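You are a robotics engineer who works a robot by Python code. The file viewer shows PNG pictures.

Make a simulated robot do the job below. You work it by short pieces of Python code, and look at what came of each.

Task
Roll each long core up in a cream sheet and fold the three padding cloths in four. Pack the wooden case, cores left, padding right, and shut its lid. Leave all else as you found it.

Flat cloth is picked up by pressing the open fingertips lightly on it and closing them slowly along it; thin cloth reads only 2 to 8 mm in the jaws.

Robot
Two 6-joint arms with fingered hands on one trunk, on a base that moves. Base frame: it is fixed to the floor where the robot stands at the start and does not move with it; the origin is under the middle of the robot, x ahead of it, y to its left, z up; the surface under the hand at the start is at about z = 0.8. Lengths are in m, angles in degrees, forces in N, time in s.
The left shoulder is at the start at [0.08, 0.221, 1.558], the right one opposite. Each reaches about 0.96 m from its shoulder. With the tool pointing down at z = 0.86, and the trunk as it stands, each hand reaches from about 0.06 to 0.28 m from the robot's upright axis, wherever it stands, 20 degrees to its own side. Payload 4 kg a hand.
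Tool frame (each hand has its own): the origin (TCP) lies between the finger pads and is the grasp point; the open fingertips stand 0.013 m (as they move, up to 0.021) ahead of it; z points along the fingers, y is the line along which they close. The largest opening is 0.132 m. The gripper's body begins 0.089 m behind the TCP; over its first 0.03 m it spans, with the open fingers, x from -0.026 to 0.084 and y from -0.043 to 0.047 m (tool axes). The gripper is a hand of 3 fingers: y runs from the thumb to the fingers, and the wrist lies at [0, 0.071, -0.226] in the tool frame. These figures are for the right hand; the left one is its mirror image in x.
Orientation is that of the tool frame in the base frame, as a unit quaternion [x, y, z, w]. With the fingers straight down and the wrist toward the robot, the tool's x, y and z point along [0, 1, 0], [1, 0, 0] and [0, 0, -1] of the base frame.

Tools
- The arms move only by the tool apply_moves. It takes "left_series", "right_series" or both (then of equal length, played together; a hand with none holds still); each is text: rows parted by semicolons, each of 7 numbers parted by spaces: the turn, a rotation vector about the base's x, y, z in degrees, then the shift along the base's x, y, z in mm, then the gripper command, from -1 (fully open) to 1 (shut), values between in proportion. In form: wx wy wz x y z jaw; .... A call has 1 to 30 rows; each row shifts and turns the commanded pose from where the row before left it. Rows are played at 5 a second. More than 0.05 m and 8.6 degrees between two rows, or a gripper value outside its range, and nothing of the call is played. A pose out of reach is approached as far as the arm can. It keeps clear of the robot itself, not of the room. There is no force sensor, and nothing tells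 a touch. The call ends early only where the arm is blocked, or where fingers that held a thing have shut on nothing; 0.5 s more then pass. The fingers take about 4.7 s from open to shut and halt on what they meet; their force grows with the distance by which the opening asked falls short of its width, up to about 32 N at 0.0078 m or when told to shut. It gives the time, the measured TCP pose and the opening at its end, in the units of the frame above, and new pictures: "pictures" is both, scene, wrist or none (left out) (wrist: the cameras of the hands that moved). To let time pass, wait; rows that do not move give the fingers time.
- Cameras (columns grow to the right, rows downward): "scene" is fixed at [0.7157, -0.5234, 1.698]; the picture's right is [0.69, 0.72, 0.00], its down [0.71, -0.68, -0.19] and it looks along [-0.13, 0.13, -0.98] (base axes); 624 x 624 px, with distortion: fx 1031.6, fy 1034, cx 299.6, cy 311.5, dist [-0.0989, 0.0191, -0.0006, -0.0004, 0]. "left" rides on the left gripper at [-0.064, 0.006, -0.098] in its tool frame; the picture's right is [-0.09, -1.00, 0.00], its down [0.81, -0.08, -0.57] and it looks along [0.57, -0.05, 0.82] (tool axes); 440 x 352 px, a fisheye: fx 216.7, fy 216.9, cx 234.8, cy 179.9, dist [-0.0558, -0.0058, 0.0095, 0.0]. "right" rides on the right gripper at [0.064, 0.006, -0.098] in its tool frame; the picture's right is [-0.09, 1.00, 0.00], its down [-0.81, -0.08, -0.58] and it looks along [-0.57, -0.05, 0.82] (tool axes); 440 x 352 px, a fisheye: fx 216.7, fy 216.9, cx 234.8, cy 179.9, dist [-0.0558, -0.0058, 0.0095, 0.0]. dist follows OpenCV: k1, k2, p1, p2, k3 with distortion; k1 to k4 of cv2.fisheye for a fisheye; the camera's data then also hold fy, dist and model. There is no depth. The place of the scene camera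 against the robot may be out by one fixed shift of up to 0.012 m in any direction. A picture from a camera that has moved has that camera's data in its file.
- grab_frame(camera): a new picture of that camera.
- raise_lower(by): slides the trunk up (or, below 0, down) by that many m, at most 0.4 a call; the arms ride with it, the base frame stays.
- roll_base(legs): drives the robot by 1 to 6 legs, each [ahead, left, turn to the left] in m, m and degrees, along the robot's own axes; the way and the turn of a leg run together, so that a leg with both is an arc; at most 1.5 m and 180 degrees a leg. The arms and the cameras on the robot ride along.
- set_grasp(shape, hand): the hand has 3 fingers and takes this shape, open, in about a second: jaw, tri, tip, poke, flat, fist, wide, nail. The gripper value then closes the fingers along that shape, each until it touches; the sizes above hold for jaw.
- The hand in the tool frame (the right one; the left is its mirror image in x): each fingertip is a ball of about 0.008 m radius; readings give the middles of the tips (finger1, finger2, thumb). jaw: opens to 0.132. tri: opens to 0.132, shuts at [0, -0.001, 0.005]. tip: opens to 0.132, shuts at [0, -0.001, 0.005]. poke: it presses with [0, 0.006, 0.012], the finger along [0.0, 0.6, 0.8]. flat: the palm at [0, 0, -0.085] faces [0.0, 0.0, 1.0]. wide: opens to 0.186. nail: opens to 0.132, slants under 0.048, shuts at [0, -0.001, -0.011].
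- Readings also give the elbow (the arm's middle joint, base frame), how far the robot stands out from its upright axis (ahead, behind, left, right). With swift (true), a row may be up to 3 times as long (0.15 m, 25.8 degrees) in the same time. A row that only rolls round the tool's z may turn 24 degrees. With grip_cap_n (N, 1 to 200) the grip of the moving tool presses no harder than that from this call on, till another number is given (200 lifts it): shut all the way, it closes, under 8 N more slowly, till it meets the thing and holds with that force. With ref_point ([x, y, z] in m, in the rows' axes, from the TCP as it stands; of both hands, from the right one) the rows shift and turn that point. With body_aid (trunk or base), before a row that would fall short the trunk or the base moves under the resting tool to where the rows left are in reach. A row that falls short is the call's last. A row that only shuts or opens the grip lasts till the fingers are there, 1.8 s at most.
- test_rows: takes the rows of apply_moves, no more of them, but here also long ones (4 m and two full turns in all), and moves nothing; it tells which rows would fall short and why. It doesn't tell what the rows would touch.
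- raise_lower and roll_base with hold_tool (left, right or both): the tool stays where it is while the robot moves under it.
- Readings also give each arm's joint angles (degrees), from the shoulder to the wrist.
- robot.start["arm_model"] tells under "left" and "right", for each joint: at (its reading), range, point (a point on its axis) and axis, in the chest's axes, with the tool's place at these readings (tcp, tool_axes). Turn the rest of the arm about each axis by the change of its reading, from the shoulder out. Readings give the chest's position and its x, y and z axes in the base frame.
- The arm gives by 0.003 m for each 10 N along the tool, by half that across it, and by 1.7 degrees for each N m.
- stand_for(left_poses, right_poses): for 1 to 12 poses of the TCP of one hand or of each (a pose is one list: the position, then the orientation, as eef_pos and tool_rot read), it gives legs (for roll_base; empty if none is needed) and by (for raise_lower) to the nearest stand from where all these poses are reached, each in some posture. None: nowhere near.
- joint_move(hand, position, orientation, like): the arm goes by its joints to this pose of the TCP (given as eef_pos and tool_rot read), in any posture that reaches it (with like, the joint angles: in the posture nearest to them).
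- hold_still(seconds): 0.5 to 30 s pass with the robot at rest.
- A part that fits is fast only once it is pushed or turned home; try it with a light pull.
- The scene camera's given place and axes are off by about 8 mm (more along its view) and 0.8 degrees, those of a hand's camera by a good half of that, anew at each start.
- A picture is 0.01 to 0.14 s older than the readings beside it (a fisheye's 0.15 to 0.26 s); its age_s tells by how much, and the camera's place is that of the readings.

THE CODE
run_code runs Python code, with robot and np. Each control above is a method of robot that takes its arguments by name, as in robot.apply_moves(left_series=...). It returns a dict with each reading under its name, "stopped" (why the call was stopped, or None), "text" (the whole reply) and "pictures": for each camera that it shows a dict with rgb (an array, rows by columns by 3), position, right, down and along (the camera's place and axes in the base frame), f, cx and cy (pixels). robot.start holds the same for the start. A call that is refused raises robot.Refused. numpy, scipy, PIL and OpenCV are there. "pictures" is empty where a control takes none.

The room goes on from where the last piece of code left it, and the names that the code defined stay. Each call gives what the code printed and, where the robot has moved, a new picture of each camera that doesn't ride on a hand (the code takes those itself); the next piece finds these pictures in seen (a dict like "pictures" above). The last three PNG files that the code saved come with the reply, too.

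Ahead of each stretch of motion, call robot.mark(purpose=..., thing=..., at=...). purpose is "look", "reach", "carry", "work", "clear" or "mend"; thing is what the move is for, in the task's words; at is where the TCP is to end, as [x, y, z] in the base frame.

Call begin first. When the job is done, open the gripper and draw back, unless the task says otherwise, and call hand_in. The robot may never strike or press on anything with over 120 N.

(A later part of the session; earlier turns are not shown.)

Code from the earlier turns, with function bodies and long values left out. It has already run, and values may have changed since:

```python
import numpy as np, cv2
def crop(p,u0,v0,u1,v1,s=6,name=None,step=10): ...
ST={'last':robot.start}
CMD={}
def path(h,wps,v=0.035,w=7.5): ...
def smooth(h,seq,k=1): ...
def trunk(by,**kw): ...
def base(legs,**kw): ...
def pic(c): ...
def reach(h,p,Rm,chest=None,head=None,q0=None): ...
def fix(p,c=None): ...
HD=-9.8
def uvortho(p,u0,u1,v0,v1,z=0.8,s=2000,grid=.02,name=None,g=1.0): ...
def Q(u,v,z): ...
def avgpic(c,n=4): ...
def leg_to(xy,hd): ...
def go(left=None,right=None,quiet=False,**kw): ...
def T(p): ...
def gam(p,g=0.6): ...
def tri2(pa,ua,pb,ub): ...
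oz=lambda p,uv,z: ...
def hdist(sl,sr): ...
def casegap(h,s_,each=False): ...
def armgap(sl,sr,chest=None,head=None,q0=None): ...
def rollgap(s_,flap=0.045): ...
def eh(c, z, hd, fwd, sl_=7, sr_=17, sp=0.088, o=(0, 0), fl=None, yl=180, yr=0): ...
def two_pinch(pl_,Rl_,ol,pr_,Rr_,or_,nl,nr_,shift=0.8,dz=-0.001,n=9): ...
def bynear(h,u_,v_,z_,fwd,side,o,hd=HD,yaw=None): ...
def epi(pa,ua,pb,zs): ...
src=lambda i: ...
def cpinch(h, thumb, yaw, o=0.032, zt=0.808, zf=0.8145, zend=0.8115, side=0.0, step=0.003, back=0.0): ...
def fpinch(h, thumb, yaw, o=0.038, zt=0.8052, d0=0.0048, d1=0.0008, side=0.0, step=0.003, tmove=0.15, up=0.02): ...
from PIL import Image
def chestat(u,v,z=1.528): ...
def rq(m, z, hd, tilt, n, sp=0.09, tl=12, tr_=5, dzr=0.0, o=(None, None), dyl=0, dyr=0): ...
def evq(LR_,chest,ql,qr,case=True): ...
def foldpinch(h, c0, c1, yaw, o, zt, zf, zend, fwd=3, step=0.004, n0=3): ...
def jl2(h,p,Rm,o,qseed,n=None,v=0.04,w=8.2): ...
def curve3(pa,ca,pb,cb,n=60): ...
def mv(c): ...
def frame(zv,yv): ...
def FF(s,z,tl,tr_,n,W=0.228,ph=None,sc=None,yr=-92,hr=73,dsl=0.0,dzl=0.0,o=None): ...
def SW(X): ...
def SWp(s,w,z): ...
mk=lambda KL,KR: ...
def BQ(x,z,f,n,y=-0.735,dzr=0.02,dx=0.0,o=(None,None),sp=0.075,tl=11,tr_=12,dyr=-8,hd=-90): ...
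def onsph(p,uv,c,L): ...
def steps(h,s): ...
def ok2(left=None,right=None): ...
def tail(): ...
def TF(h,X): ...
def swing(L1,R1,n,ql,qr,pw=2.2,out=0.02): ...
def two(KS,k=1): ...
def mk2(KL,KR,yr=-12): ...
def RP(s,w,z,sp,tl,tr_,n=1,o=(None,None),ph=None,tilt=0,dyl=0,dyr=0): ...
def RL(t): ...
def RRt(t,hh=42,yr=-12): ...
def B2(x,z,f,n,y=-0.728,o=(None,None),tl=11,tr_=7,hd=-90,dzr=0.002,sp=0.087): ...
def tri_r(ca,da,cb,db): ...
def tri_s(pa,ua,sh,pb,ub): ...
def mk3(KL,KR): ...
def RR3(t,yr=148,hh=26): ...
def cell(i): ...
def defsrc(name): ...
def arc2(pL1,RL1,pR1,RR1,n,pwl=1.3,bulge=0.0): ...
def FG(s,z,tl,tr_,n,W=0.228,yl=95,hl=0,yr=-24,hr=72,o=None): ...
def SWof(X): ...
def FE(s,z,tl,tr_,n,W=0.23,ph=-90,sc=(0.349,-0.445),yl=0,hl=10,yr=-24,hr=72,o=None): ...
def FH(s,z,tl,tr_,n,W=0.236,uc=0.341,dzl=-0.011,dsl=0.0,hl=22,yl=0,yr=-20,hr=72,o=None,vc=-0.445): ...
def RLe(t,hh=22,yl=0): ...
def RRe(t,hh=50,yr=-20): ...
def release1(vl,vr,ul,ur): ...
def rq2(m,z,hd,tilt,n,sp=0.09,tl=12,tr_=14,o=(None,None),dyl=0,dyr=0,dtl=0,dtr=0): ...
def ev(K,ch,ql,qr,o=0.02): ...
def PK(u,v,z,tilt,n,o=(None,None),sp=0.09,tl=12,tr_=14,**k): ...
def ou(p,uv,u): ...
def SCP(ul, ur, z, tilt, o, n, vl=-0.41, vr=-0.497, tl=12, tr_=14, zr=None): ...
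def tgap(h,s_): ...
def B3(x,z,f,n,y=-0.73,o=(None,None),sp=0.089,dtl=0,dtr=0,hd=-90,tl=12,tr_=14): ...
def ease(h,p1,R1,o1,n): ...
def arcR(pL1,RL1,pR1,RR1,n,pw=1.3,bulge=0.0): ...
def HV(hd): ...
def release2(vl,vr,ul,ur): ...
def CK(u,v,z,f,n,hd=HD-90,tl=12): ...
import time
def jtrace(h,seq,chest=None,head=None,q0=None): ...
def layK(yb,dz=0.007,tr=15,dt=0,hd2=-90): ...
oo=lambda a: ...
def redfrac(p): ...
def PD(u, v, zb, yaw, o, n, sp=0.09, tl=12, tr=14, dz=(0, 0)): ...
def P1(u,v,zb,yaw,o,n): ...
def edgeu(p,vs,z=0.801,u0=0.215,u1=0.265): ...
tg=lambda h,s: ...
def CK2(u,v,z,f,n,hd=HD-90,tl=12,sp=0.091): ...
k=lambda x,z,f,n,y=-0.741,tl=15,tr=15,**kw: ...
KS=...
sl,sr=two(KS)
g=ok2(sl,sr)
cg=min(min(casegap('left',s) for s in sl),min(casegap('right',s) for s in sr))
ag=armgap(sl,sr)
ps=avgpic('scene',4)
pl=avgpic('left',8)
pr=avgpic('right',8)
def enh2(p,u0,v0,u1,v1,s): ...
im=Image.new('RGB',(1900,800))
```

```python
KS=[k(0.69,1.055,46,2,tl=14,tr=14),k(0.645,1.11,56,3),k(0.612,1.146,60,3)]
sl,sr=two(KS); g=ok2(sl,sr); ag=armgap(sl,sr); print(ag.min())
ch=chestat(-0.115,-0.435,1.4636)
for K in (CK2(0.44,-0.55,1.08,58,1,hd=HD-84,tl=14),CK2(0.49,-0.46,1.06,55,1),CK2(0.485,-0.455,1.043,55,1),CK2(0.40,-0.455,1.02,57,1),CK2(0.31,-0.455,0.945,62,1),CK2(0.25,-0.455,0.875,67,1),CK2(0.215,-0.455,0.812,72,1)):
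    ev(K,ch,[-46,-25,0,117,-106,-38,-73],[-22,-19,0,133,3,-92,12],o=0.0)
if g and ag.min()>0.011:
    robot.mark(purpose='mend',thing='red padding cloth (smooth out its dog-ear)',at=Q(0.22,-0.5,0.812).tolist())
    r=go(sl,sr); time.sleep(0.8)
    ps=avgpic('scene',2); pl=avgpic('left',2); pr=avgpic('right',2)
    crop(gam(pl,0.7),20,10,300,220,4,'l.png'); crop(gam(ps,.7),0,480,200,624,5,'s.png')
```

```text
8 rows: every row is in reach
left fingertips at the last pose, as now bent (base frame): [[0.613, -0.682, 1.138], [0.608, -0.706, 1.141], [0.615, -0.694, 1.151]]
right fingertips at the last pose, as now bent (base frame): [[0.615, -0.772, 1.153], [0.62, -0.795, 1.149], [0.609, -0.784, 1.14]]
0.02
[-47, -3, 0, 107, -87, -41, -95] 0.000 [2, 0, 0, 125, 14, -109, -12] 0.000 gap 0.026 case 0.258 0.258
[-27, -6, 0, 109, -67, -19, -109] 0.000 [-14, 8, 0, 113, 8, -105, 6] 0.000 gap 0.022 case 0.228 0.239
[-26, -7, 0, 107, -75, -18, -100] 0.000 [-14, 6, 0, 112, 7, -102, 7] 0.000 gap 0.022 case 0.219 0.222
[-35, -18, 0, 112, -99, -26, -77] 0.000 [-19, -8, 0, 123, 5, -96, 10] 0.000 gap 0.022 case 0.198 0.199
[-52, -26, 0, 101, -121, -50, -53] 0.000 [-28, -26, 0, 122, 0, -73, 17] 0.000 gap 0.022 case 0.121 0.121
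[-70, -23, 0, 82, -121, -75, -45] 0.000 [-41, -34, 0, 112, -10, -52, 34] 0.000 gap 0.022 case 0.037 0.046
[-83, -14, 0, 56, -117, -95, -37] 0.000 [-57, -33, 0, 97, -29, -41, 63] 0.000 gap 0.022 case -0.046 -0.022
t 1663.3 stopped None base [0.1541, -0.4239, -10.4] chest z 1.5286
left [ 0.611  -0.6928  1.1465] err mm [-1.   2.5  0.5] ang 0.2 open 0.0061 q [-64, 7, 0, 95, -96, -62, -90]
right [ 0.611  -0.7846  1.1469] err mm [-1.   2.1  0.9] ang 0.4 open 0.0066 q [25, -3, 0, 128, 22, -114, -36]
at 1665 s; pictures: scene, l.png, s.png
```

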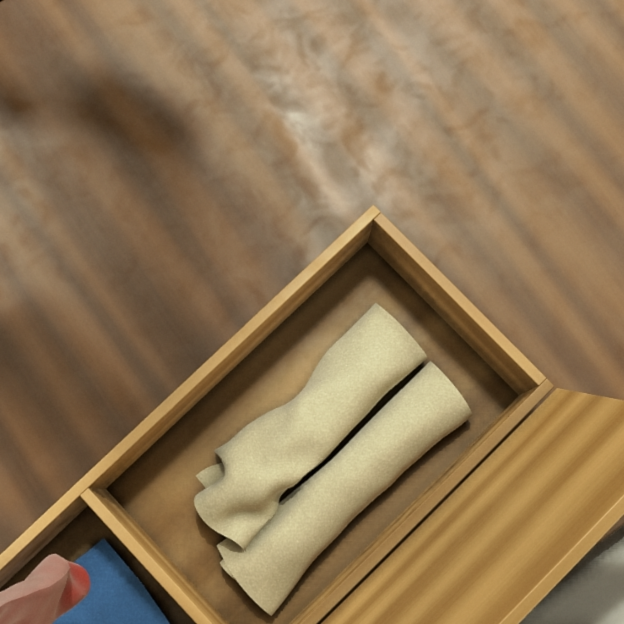

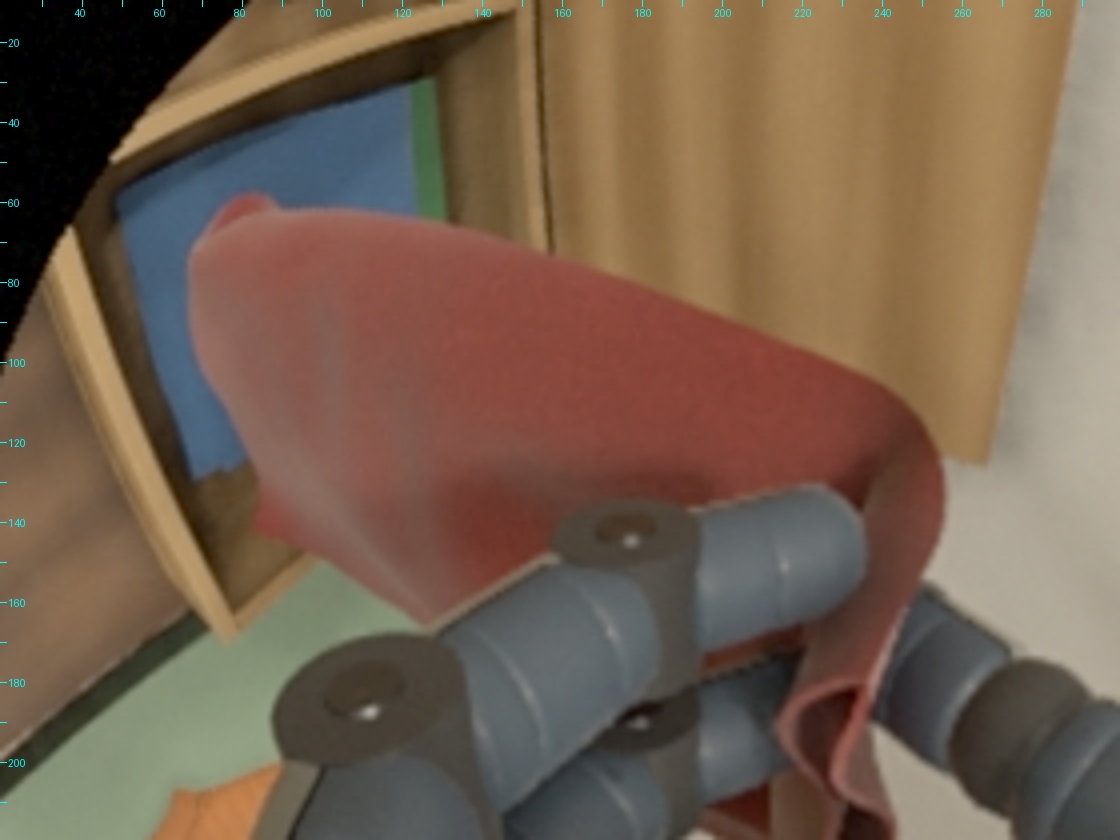

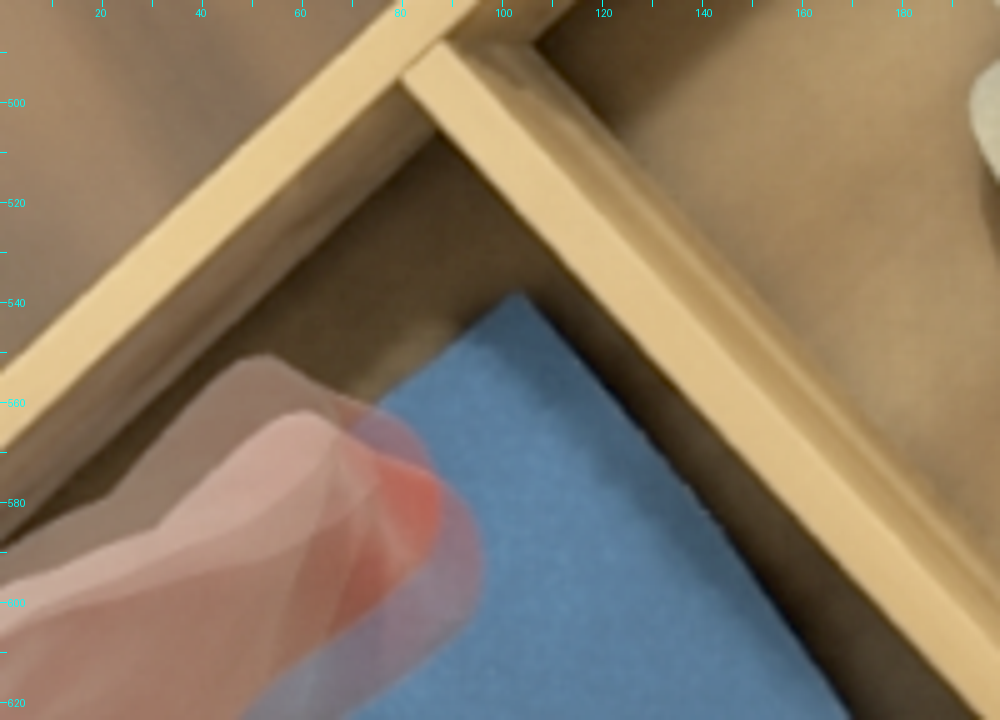

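```python
r=base([leg_to(Q(-0.115,-0.435,0),HD)])
print(T(CMD['left'][0]),T(CMD['right'][0]))
if not r['stopped']:
    trunk(-0.065)
    vm=-0.455
    KS=[CK2(0.44,-0.56,1.08,58,4,hd=HD-84,tl=14,sp=0.0915),CK2(0.492,-0.465,1.066,55,5,sp=0.0915),CK2(0.492,vm,1.044,55,3,sp=0.0915),CK2(0.45,vm,1.038,56,2,sp=0.0915),CK2(0.39,vm,1.012,57,3,sp=0.0915),CK2(0.315,vm,0.94,62,4,sp=0.0915),CK2(0.255,vm,0.872,67,4,sp=0.0915),CK2(0.222,vm,0.832,71,3,sp=0.0915),CK2(0.214,vm,0.814,72,2,sp=0.0915)]
    sl,sr=two(KS); g=ok2(sl,sr); ag=armgap(sl,sr); print(ag.min(),[round(min(tg('left',a),tg('right',b)),3) for a,b in zip(sl,sr)][-8:])
    if g and ag.min()>0.011 and min(min(tg('left',a),tg('right',b)) for a,b in zip(sl,sr))>0.004:
        go(sl[:17],sr[:17]); pl1=pic('left'); pr1=pic('right')
        go(sl[17:],sr[17:]); time.sleep(0.3)
        ps=avgpic('scene',3); pl=avgpic('left',3); pr=avgpic('right',3)
        Image.fromarray(np.vstack([np.hstack([gam(pl1)['rgb'],gam(pr1)['rgb']]),np.hstack([gam(pl)['rgb'],gam(pr)['rgb']])])).resize((1760,1408),Image.LANCZOS).save('b.png')
        crop(gam(ps,.7),0,120,160,300,6,'s.png')
```

```text
t 1668.4 stopped None base [-0.1831, -0.4149, -9.4] chest z 1.5286
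left [ 0.2759 -0.6741  1.1463] err mm [0. 0. 0.] ang 0.0 open 0.0061 q [-64, 7, 0, 95, -96, -62, -90]
right [ 0.2775 -0.7651  1.1461] err mm [0. 0. 0.] ang 0.0 open 0.0066 q [25, -3, 0, 128, 22, -114, -36]
[ 0.38661226 -0.61730266  1.1463    ] [ 0.40367798 -0.70670245  1.1461    ]
t 1670.2 stopped None base [-0.1831, -0.4149, -9.4] chest z 1.4632
left [ 0.2751 -0.6742  1.0823] err mm [0. 0. 0.] ang 0.0 open 0.0061 q [-64, 7, 0, 95, -96, -62, -91]
right [ 0.2769 -0.7649  1.0824] err mm [0. 0. 0.] ang 0.0 open 0.0066 q [25, -3, 0, 128, 22, -114, -36]
30 rows: every row is in reach
left fingertips at the last pose, as now bent (base frame): [[0.146, -0.429, 0.805], [0.137, -0.451, 0.807], [0.144, -0.44, 0.819]]
right fingertips at the last pose, as now bent (base frame): [[0.13, -0.518, 0.82], [0.13, -0.542, 0.817], [0.124, -0.529, 0.806]]
0.022 [0.08, 0.063, 0.047, 0.034, 0.025, 0.015, 0.01, 0.01]
t 1675.7 stopped None base [-0.1831, -0.4149, -9.4] chest z 1.4633
left [ 0.3147 -0.469   1.0094] err mm [-0.3  0.7 -0.3] ang 0.3 open 0.0061 q [-37, -21, 0, 112, -103, -28, -72]
right [ 0.2984 -0.5597  1.0087] err mm [-1.   0.2 -1. ] ang 0.1 open 0.0066 q [-20, -12, 0, 125, 4, -94, 11]
t 1679.6 stopped None base [-0.1831, -0.4149, -9.4] chest z 1.4633
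left [ 0.1403 -0.4391  0.8139] err mm [-0.9  0.6 -0.1] ang 0.2 open 0.0061 q [-85, -15, 0, 58, -116, -96, -38]
right [ 0.1249 -0.5296  0.8135] err mm [-0.7  0.3 -0.5] ang 0.1 open 0.0066 q [-61, -34, 0, 98, -31, -43, 68]
at 1680 s; pictures: scene, b.png, s.png
```

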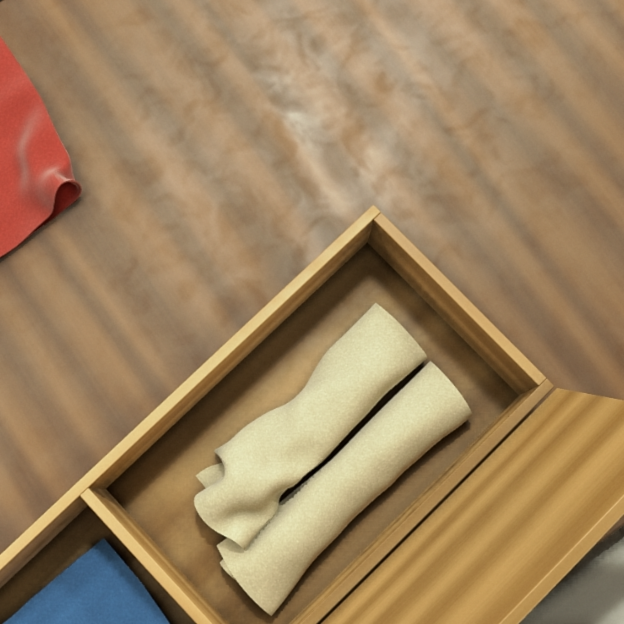

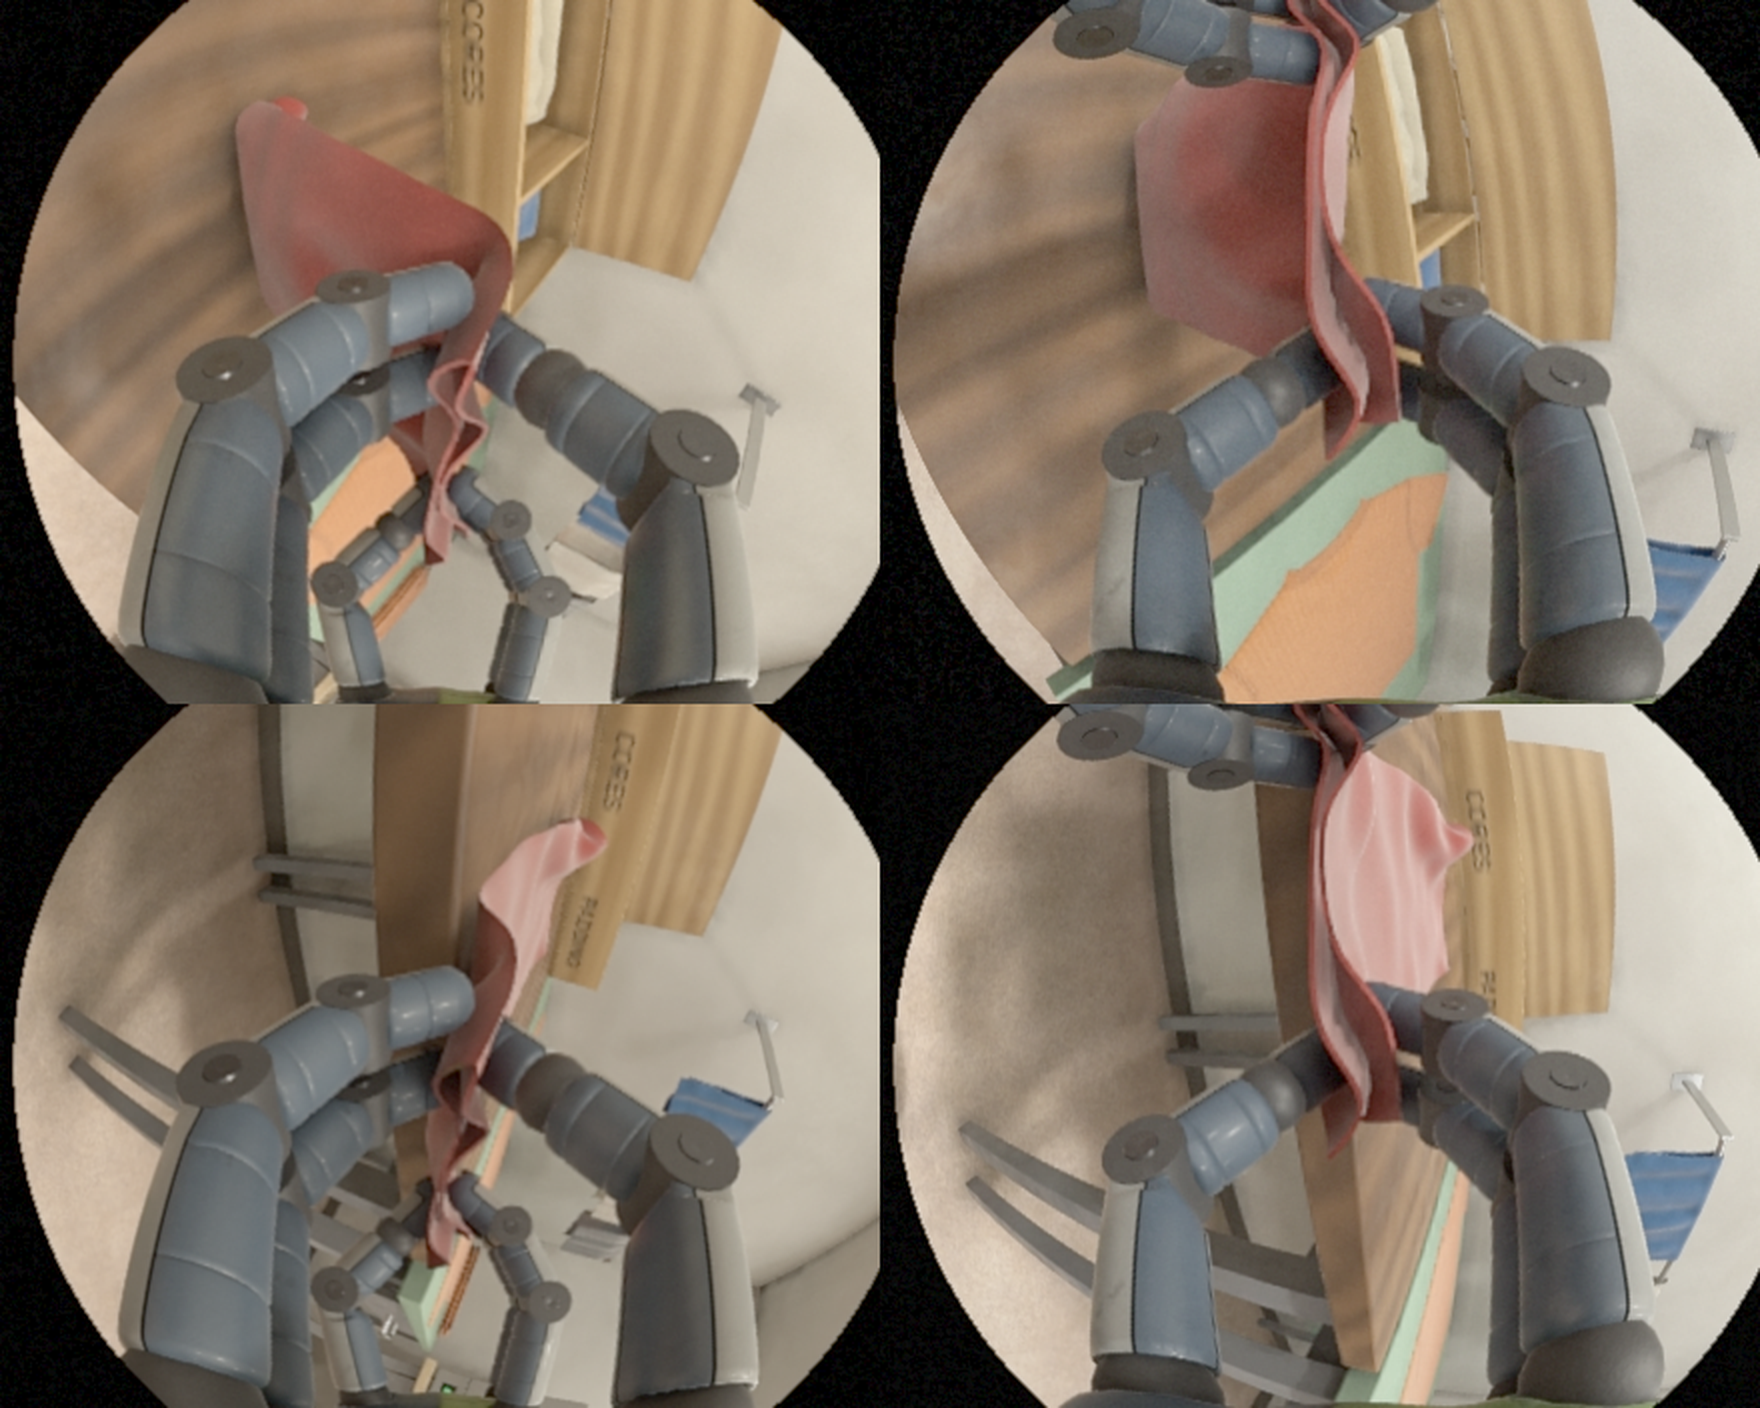

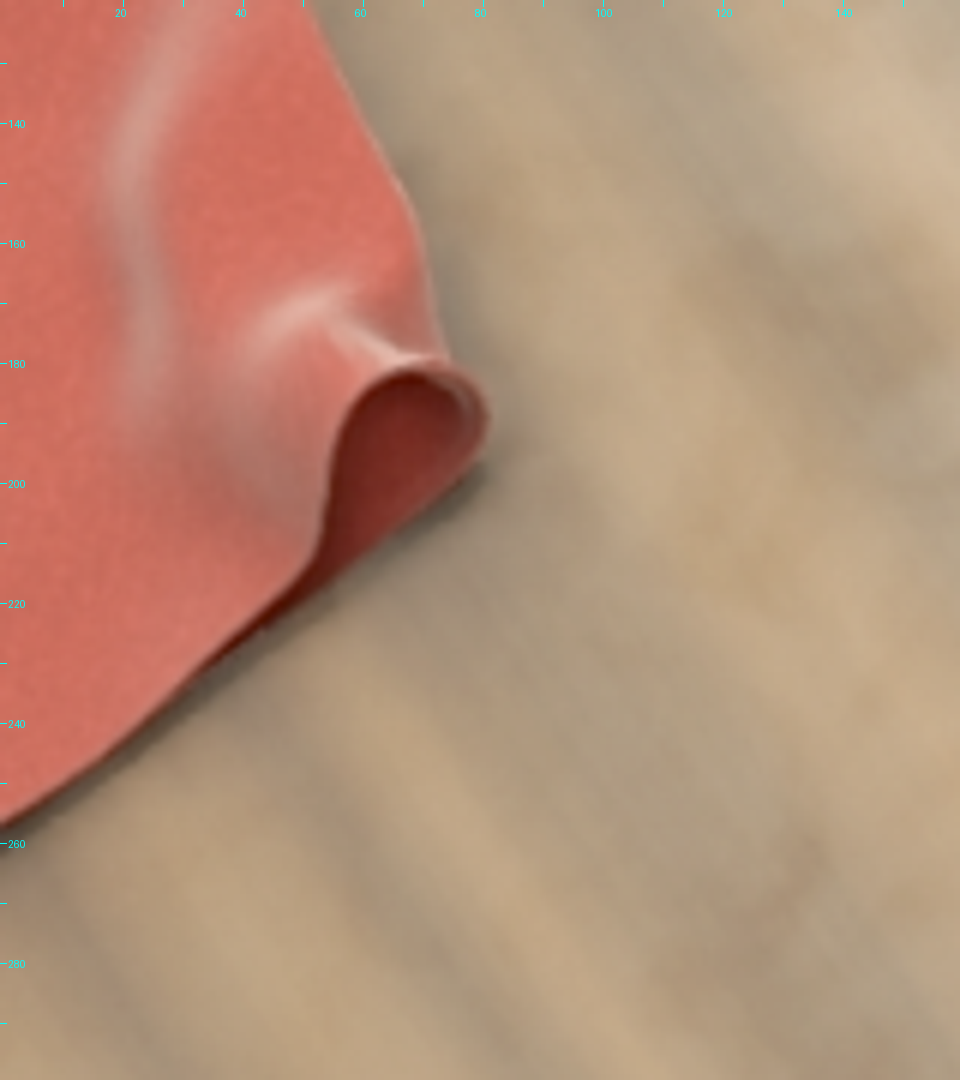

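```python
for a,p,b in (((66,181),pr,(296,68)),((66,181),pl,(302,70)),((62,183),pr,(296,68)),((62,183),pl,(302,70)),((80,190),pl,(291,58)),((76,182),pl,(291,58))):
    P_,e=tri2(ps,a,p,b); print(a,p['cam'],T(P_).round(3),round(e,4))
print(T(tri2(pl,(302,70),pr,(296,68))[0]).round(3))
for uv,z in (((52,170),0.81),((52,211),0.806),((79,196),0.805),((68,153),0.805),((50,118),0.805),((0,256),0.804),((0,38),0.805),((32,232),0.804)): print(uv,T(oz(fix(ps),uv,z)).round(3))
uvortho(gam(ps,.7),0.36,0.52,-0.50,-0.34,z=0.806,s=5500,name='a.png')
im=Image.new('RGB',(1600,800)); im.paste(crop(gam(pl,.6),255,40,325,120,10),(0,0)); im.paste(crop(gam(pr,.6),240,25,320,105,10),(750,0)); im.save('b.png')
for yaw in (-180,-160,-140):
    K=P1(0.45,-0.40,0.804,yaw,0.0,1); q,e=reach('left',K[0],K[1],q0=[-30,-10,0,88,-13,-41,-140]); print(yaw,np.round(q).astype(int).tolist(),round(e,4),armgap([K[:3]],None,q0={'left':q,'right':ST['last']['right_joint angles']}),casegap('left',K[:3],True))
```

```text
(66, 181) right [ 0.448 -0.411  0.836] 0.0066
(66, 181) left [ 0.446 -0.408  0.833] 0.001
(62, 183) right [ 0.447 -0.413  0.836] 0.0028
(62, 183) left [ 0.446 -0.41   0.833] 0.0029
(80, 190) left [ 0.453 -0.399  0.814] 0.0054
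(76, 182) left [ 0.445 -0.398  0.815] 0.0061
[ 0.461 -0.412  0.834]
(52, 170) [ 0.417 -0.415  0.81 ]
(52, 211) [ 0.449 -0.435  0.806]
(79, 196) [ 0.45  -0.407  0.805]
(68, 153) [ 0.409 -0.394  0.805]
(50, 118) [ 0.371 -0.391  0.805]
(0, 256) [ 0.458 -0.495  0.804]
(0, 38) [ 0.275 -0.39   0.805]
(32, 232) [ 0.455 -0.46   0.804]
-180 [-24, 12, 0, 73, -20, -50, -148] 0.0 [0.193] [0.1579 0.3549 0.199  0.3766 0.2174 0.1659 0.3656 0.0027]
-160 [-27, 15, 0, 70, -33, -59, -123] 0.0001 [0.189] [0.1579 0.3549 0.2103 0.3802 0.2257 0.1659 0.3656 0.0027]
-140 [-28, 19, 0, 64, -39, -71, -103] 0.0 [0.187] [0.1623 0.3593 0.2063 0.3809 0.2292 0.1701 0.37   0.0027]
at 1680 s; pictures: a.png, b.png
```

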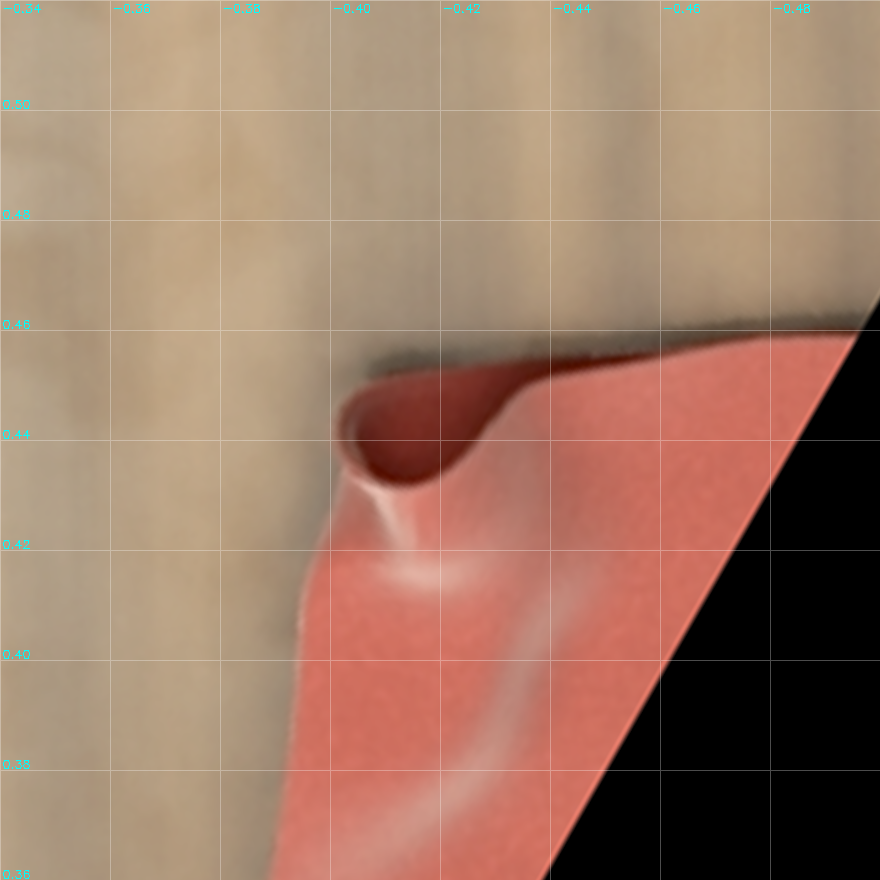

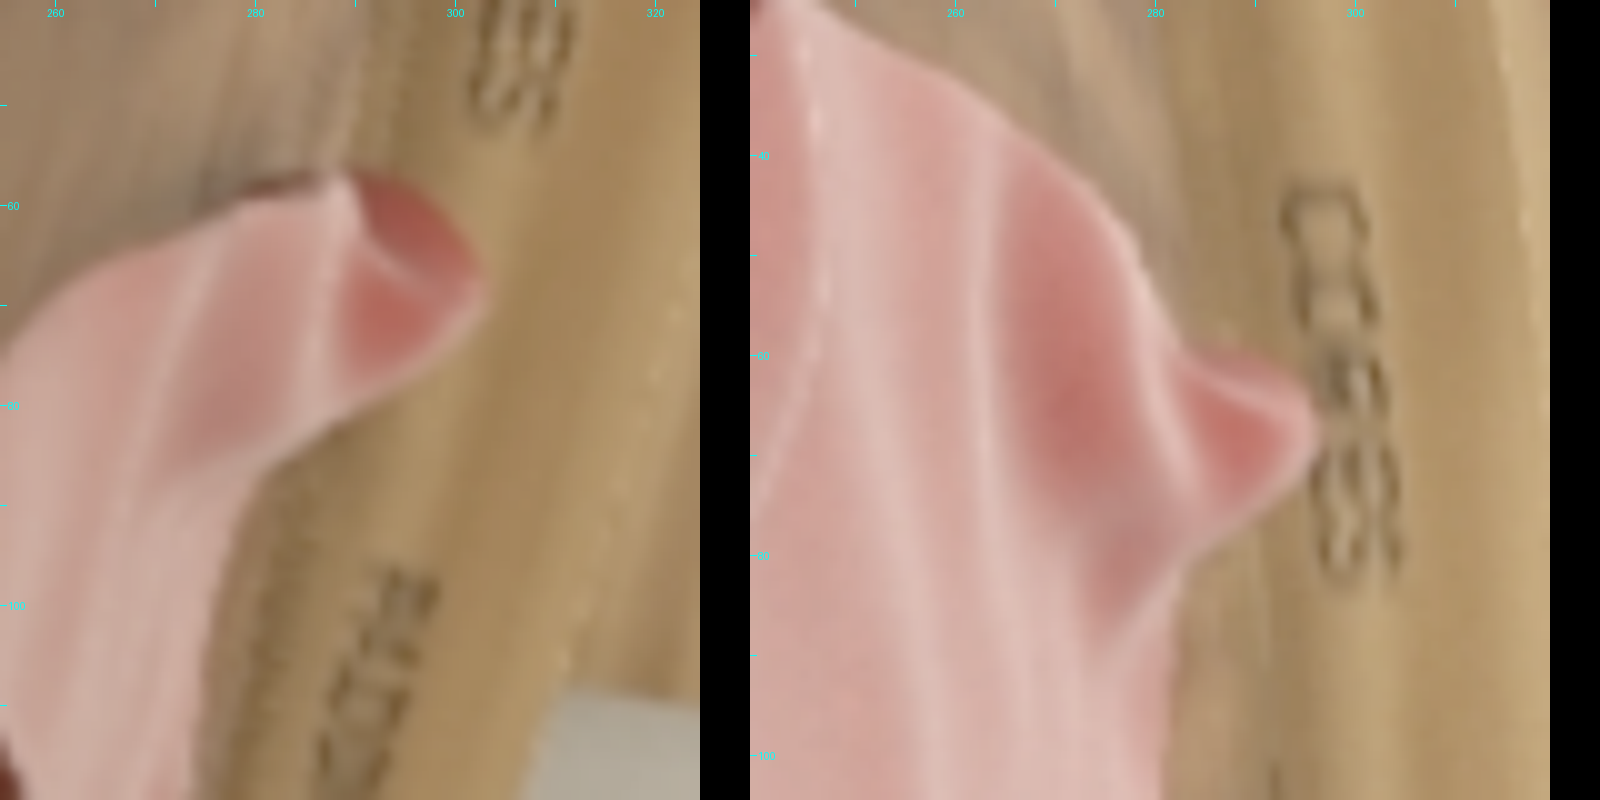

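```python
vl=float(T(CMD['left'][0])[1])-0.001; print(vl)
k1=SCP(0.212,0.2,0.800,72,0.008,2,vl=vl)[0]; k2=SCP(0.205,0.2,0.790,72,0.034,4,vl=vl)[0]; k3=SCP(0.168,0.2,0.786,68,0.04,3,vl=vl+0.004)[0]
L1=PK(0.175,-0.445,0.862,52,1)[0]; L2=PK(0.29,-0.45,0.885,24,1,tl=8)[0]
sl=smooth('left',path('left',[k1,k2,k3,(L1[0],L1[1],0.03,4),(L2[0],L2[1],0.012,5),P1(0.425,-0.425,0.862,-178,0.0,6)]),1)
g=ok2(sl,None); ag=armgap(sl,None); print(ag,[round(tg('left',a),3) for a in sl])
robot.mark(purpose='mend',thing='dog-eared corner of the red padding cloth',at=P1(0.444,-0.393,0.804,-178,0.0,1)[0].tolist())
if g and ag.min()>0.011:
    go(sl,None); time.sleep(0.3)
    pl=avgpic('left',3); pr=avgpic('right',3); ps=avgpic('scene',2)
    Image.fromarray(np.hstack([gam(pl)['rgb'],gam(pr)['rgb']])).resize((1760,704),Image.LANCZOS).save('b.png')
```

```text
-0.41024999999999995
24 rows: every row is in reach
left fingertips at the last pose, as now bent (base frame): [[0.341, -0.478, 0.871], [0.338, -0.502, 0.871], [0.352, -0.492, 0.873]]
[0.022 0.022 0.022 0.022 0.022 0.022 0.024 0.027 0.031 0.034 0.029 0.026
 0.025 0.032 0.048 0.067 0.075 0.087 0.099 0.112 0.128 0.146 0.164 0.185] [0.012, 0.013, 0.015, 0.017, 0.019, 0.023, 0.033, 0.044, 0.052, 0.058, 0.061, 0.065, 0.065, 0.058, 0.05, 0.051, 0.058, 0.063, 0.064, 0.063, 0.063, 0.062, 0.061, 0.061]
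t 1685.7 stopped None base [-0.1831, -0.4149, -9.4] chest z 1.4633
left [ 0.3461 -0.4909  0.8747] err mm [-0.4  0.2  0. ] ang 0.2 open 0.0 q [-29, 9, 0, 88, -22, -63, -145]
right [ 0.1254 -0.5298  0.8134] err mm [-0.2  0.1 -0.6] ang 0.1 open 0.0066 q [-61, -34, 0, 98, -31, -43, 68]
at 1686 s; pictures: scene, b.png
```

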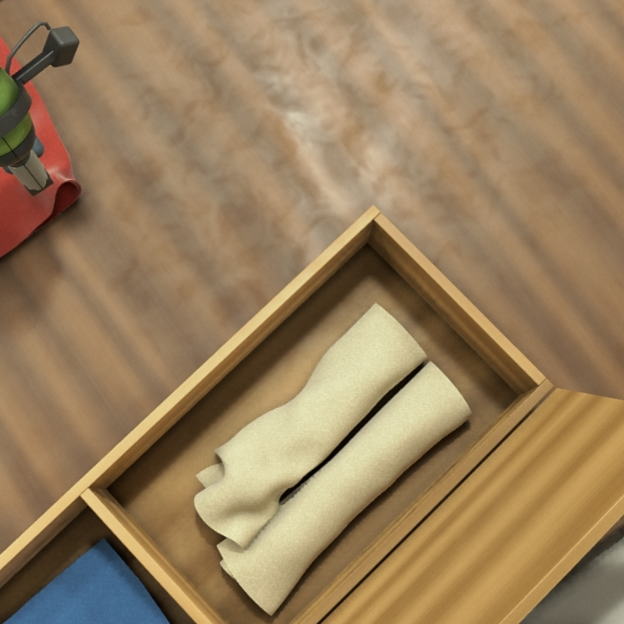

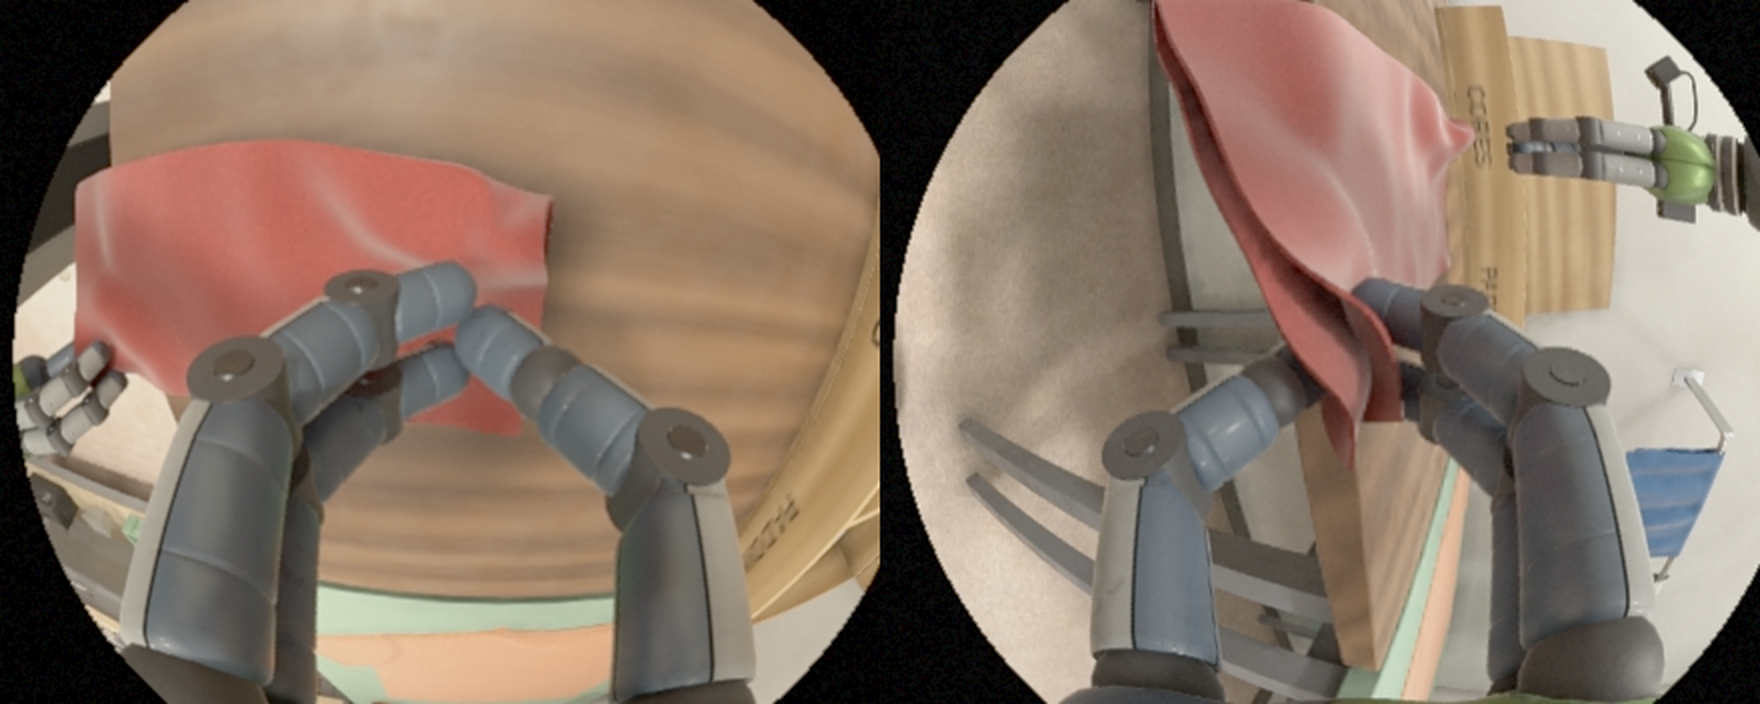

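```python
print(T(tri2(ps,(64,182),pl,(273,110))[0]).round(3),T(tri2(pr,(296,68),pl,(273,110))[0]).round(3))
sl=smooth('left',path('left',[P1(0.438,-0.425,0.840,-178,0.0,2),P1(0.440,-0.413,0.824,-178,0.0,3),P1(0.442,-0.398,0.811,-178,0.0,3),P1(0.444,-0.392,0.8035,-178,0.0,3),P1(0.445,-0.390,0.8035,-178,0.0,2)]),1)
if ok2(sl,None):
    go(sl,None); pl1=pic('left'); pr1=pic('right')
    go(path('left',[P1(0.445,-0.390,0.815,-178,0.004,2),P1(0.425,-0.405,0.858,-178,0.02,3)]),None); time.sleep(0.5)
    pl=avgpic('left',3); pr=avgpic('right',3); ps=avgpic('scene',2)
    Image.fromarray(np.vstack([np.hstack([gam(pl1)['rgb'],gam(pr1)['rgb']]),np.hstack([gam(pl)['rgb'],gam(pr)['rgb']])])).resize((1760,1408),Image.LANCZOS).save('b.png')
    crop(gam(ps,.7),0,100,160,280,5,'s.png')
```

```text
[ 0.446 -0.406  0.829] [ 0.448 -0.407  0.834]
13 rows: every row is in reach
left fingertips at the last pose, as now bent (base frame): [[0.371, -0.448, 0.812], [0.367, -0.471, 0.812], [0.375, -0.46, 0.814]]
t 1688.6 stopped None base [-0.1831, -0.4149, -9.4] chest z 1.4633
left [ 0.3714 -0.4609  0.8157] err mm [-0.7 -0.8 -0.5] ang 0.2 open 0.0 q [-24, 10, 0, 77, -21, -51, -146]
right [ 0.1255 -0.5299  0.8133] err mm [-0.1 -0.  -0.7] ang 0.1 open 0.0066 q [-61, -34, 0, 98, -31, -43, 68]
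t 1690.1 stopped None base [-0.1831, -0.4149, -9.4] chest z 1.4633
left [ 0.3492 -0.4716  0.8706] err mm [-0.7 -0.2 -0.1] ang 0.2 open 0.0214 q [-27, 7, 0, 89, -20, -62, -147]
right [ 0.1255 -0.5299  0.8132] err mm [-0.1 -0.  -0.8] ang 0.3 open 0.0066 q [-61, -34, 0, 98, -31, -43, 68]
at 1690 s; pictures: scene, b.png, s.png
```

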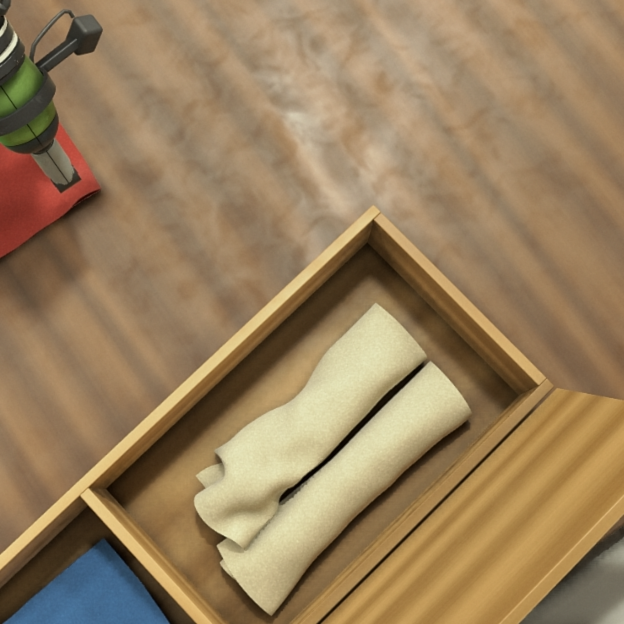

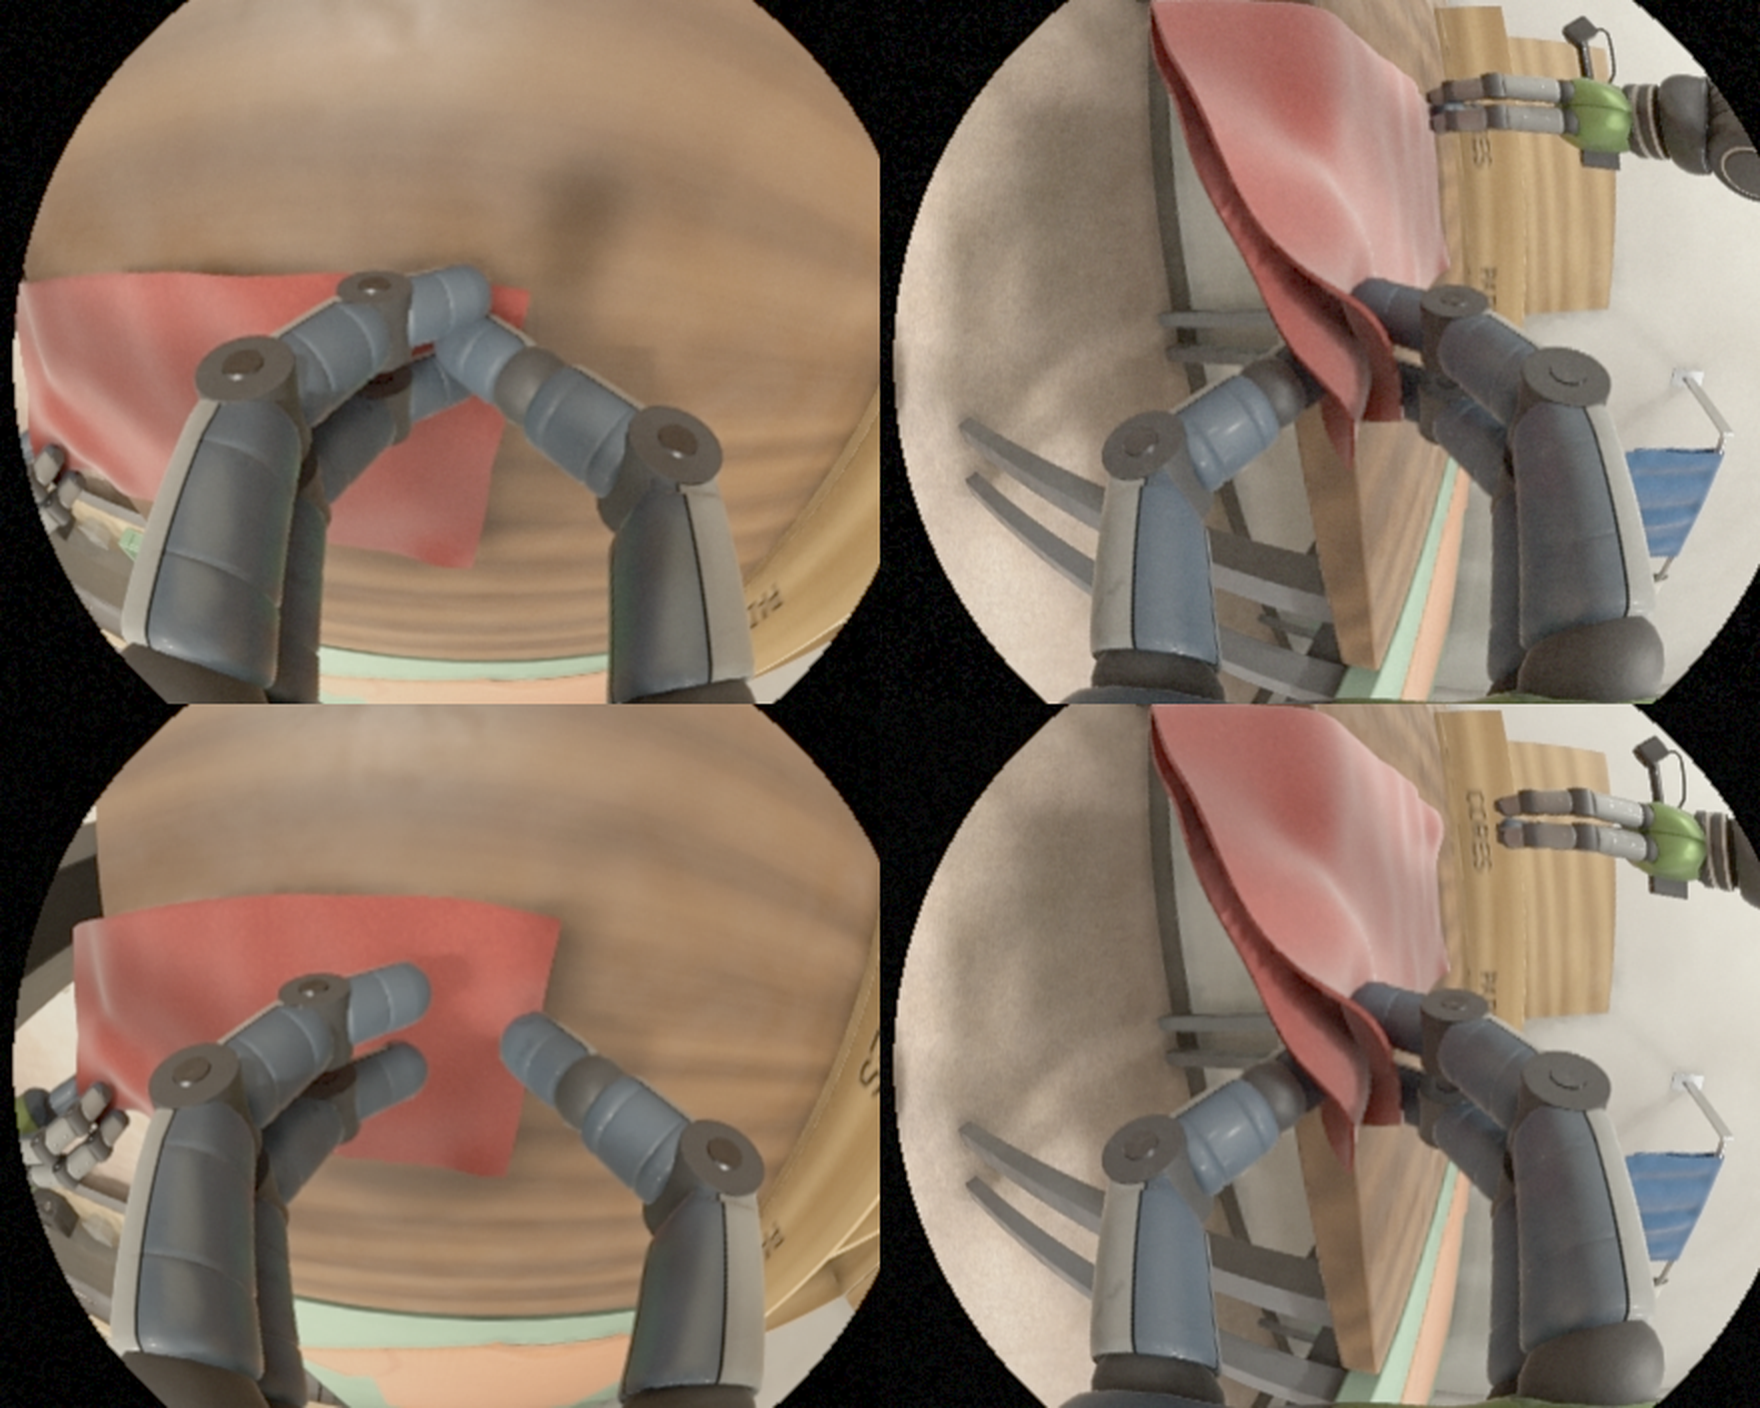

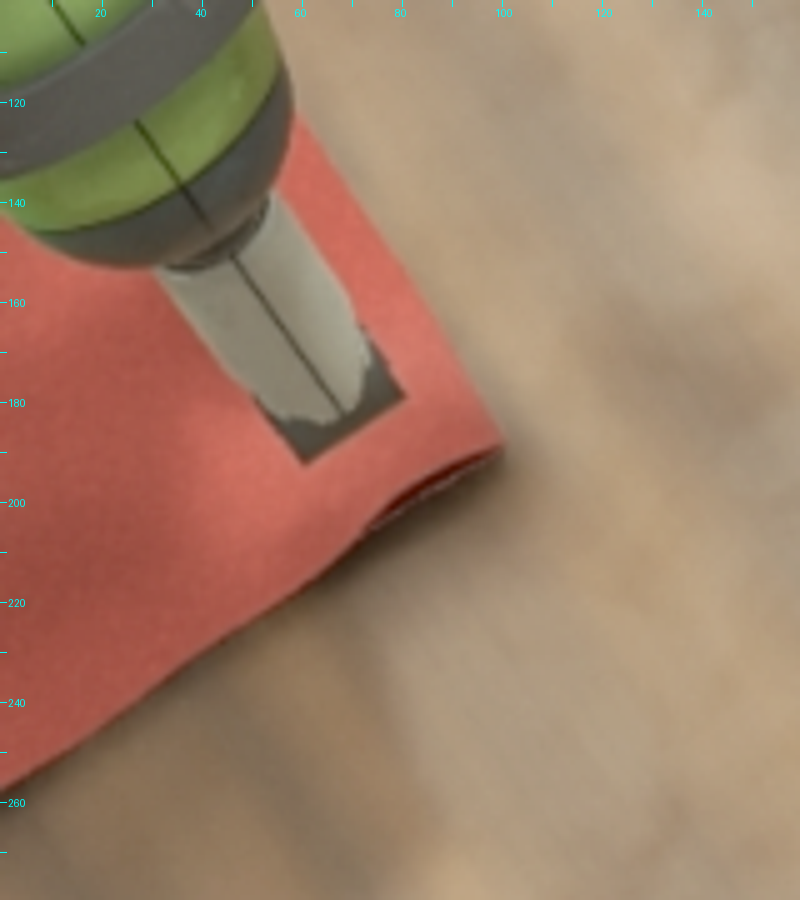

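```python
L1=PK(0.29,-0.45,0.885,24,1,tl=8)[0]; L2=PK(0.178,-0.452,0.858,54,1)[0]; L3=PK(0.168,-0.452,0.795,66,1)[0]
sl=smooth('left',path('left',[(L1[0],L1[1],0.04,5),(L2[0],L2[1],0.055,5),(L3[0],L3[1],0.058,4)]),1)
g=ok2(sl,None); ag=armgap(sl,None); print(ag)
robot.mark(purpose='reach',thing='overhanging corner of the red padding cloth',at=Q(0.214,-0.41,0.81).tolist())
if g and ag.min()>0.011:
    go(sl,None); time.sleep(0.3)
    pl=avgpic('left',4); pr=avgpic('right',4)
    crop(gam(pl,.6),150,40,330,260,5,'a.png'); crop(gam(pr,.6),110,0,310,240,4,'c.png')
```

```text
14 rows: every row is in reach
left fingertips at the last pose, as now bent (base frame): [[0.097, -0.419, 0.775], [0.089, -0.441, 0.777], [0.107, -0.432, 0.81]]
[0.157 0.134 0.112 0.095 0.08  0.068 0.06  0.039 0.024 0.02  0.024 0.031
 0.03  0.03 ]
t 1693.6 stopped None base [-0.1831, -0.4149, -9.4] chest z 1.4633
left [ 0.0956 -0.4299  0.7948] err mm [-0.7 -0.2 -0.2] ang 0.1 open 0.0572 q [-103, -15, 0, 60, -100, -104, -41]
right [ 0.125  -0.5294  0.8135] err mm [-0.6  0.5 -0.5] ang 0.3 open 0.0066 q [-61, -34, 0, 98, -31, -43, 68]
at 1694 s; pictures: scene, a.png, c.png
```

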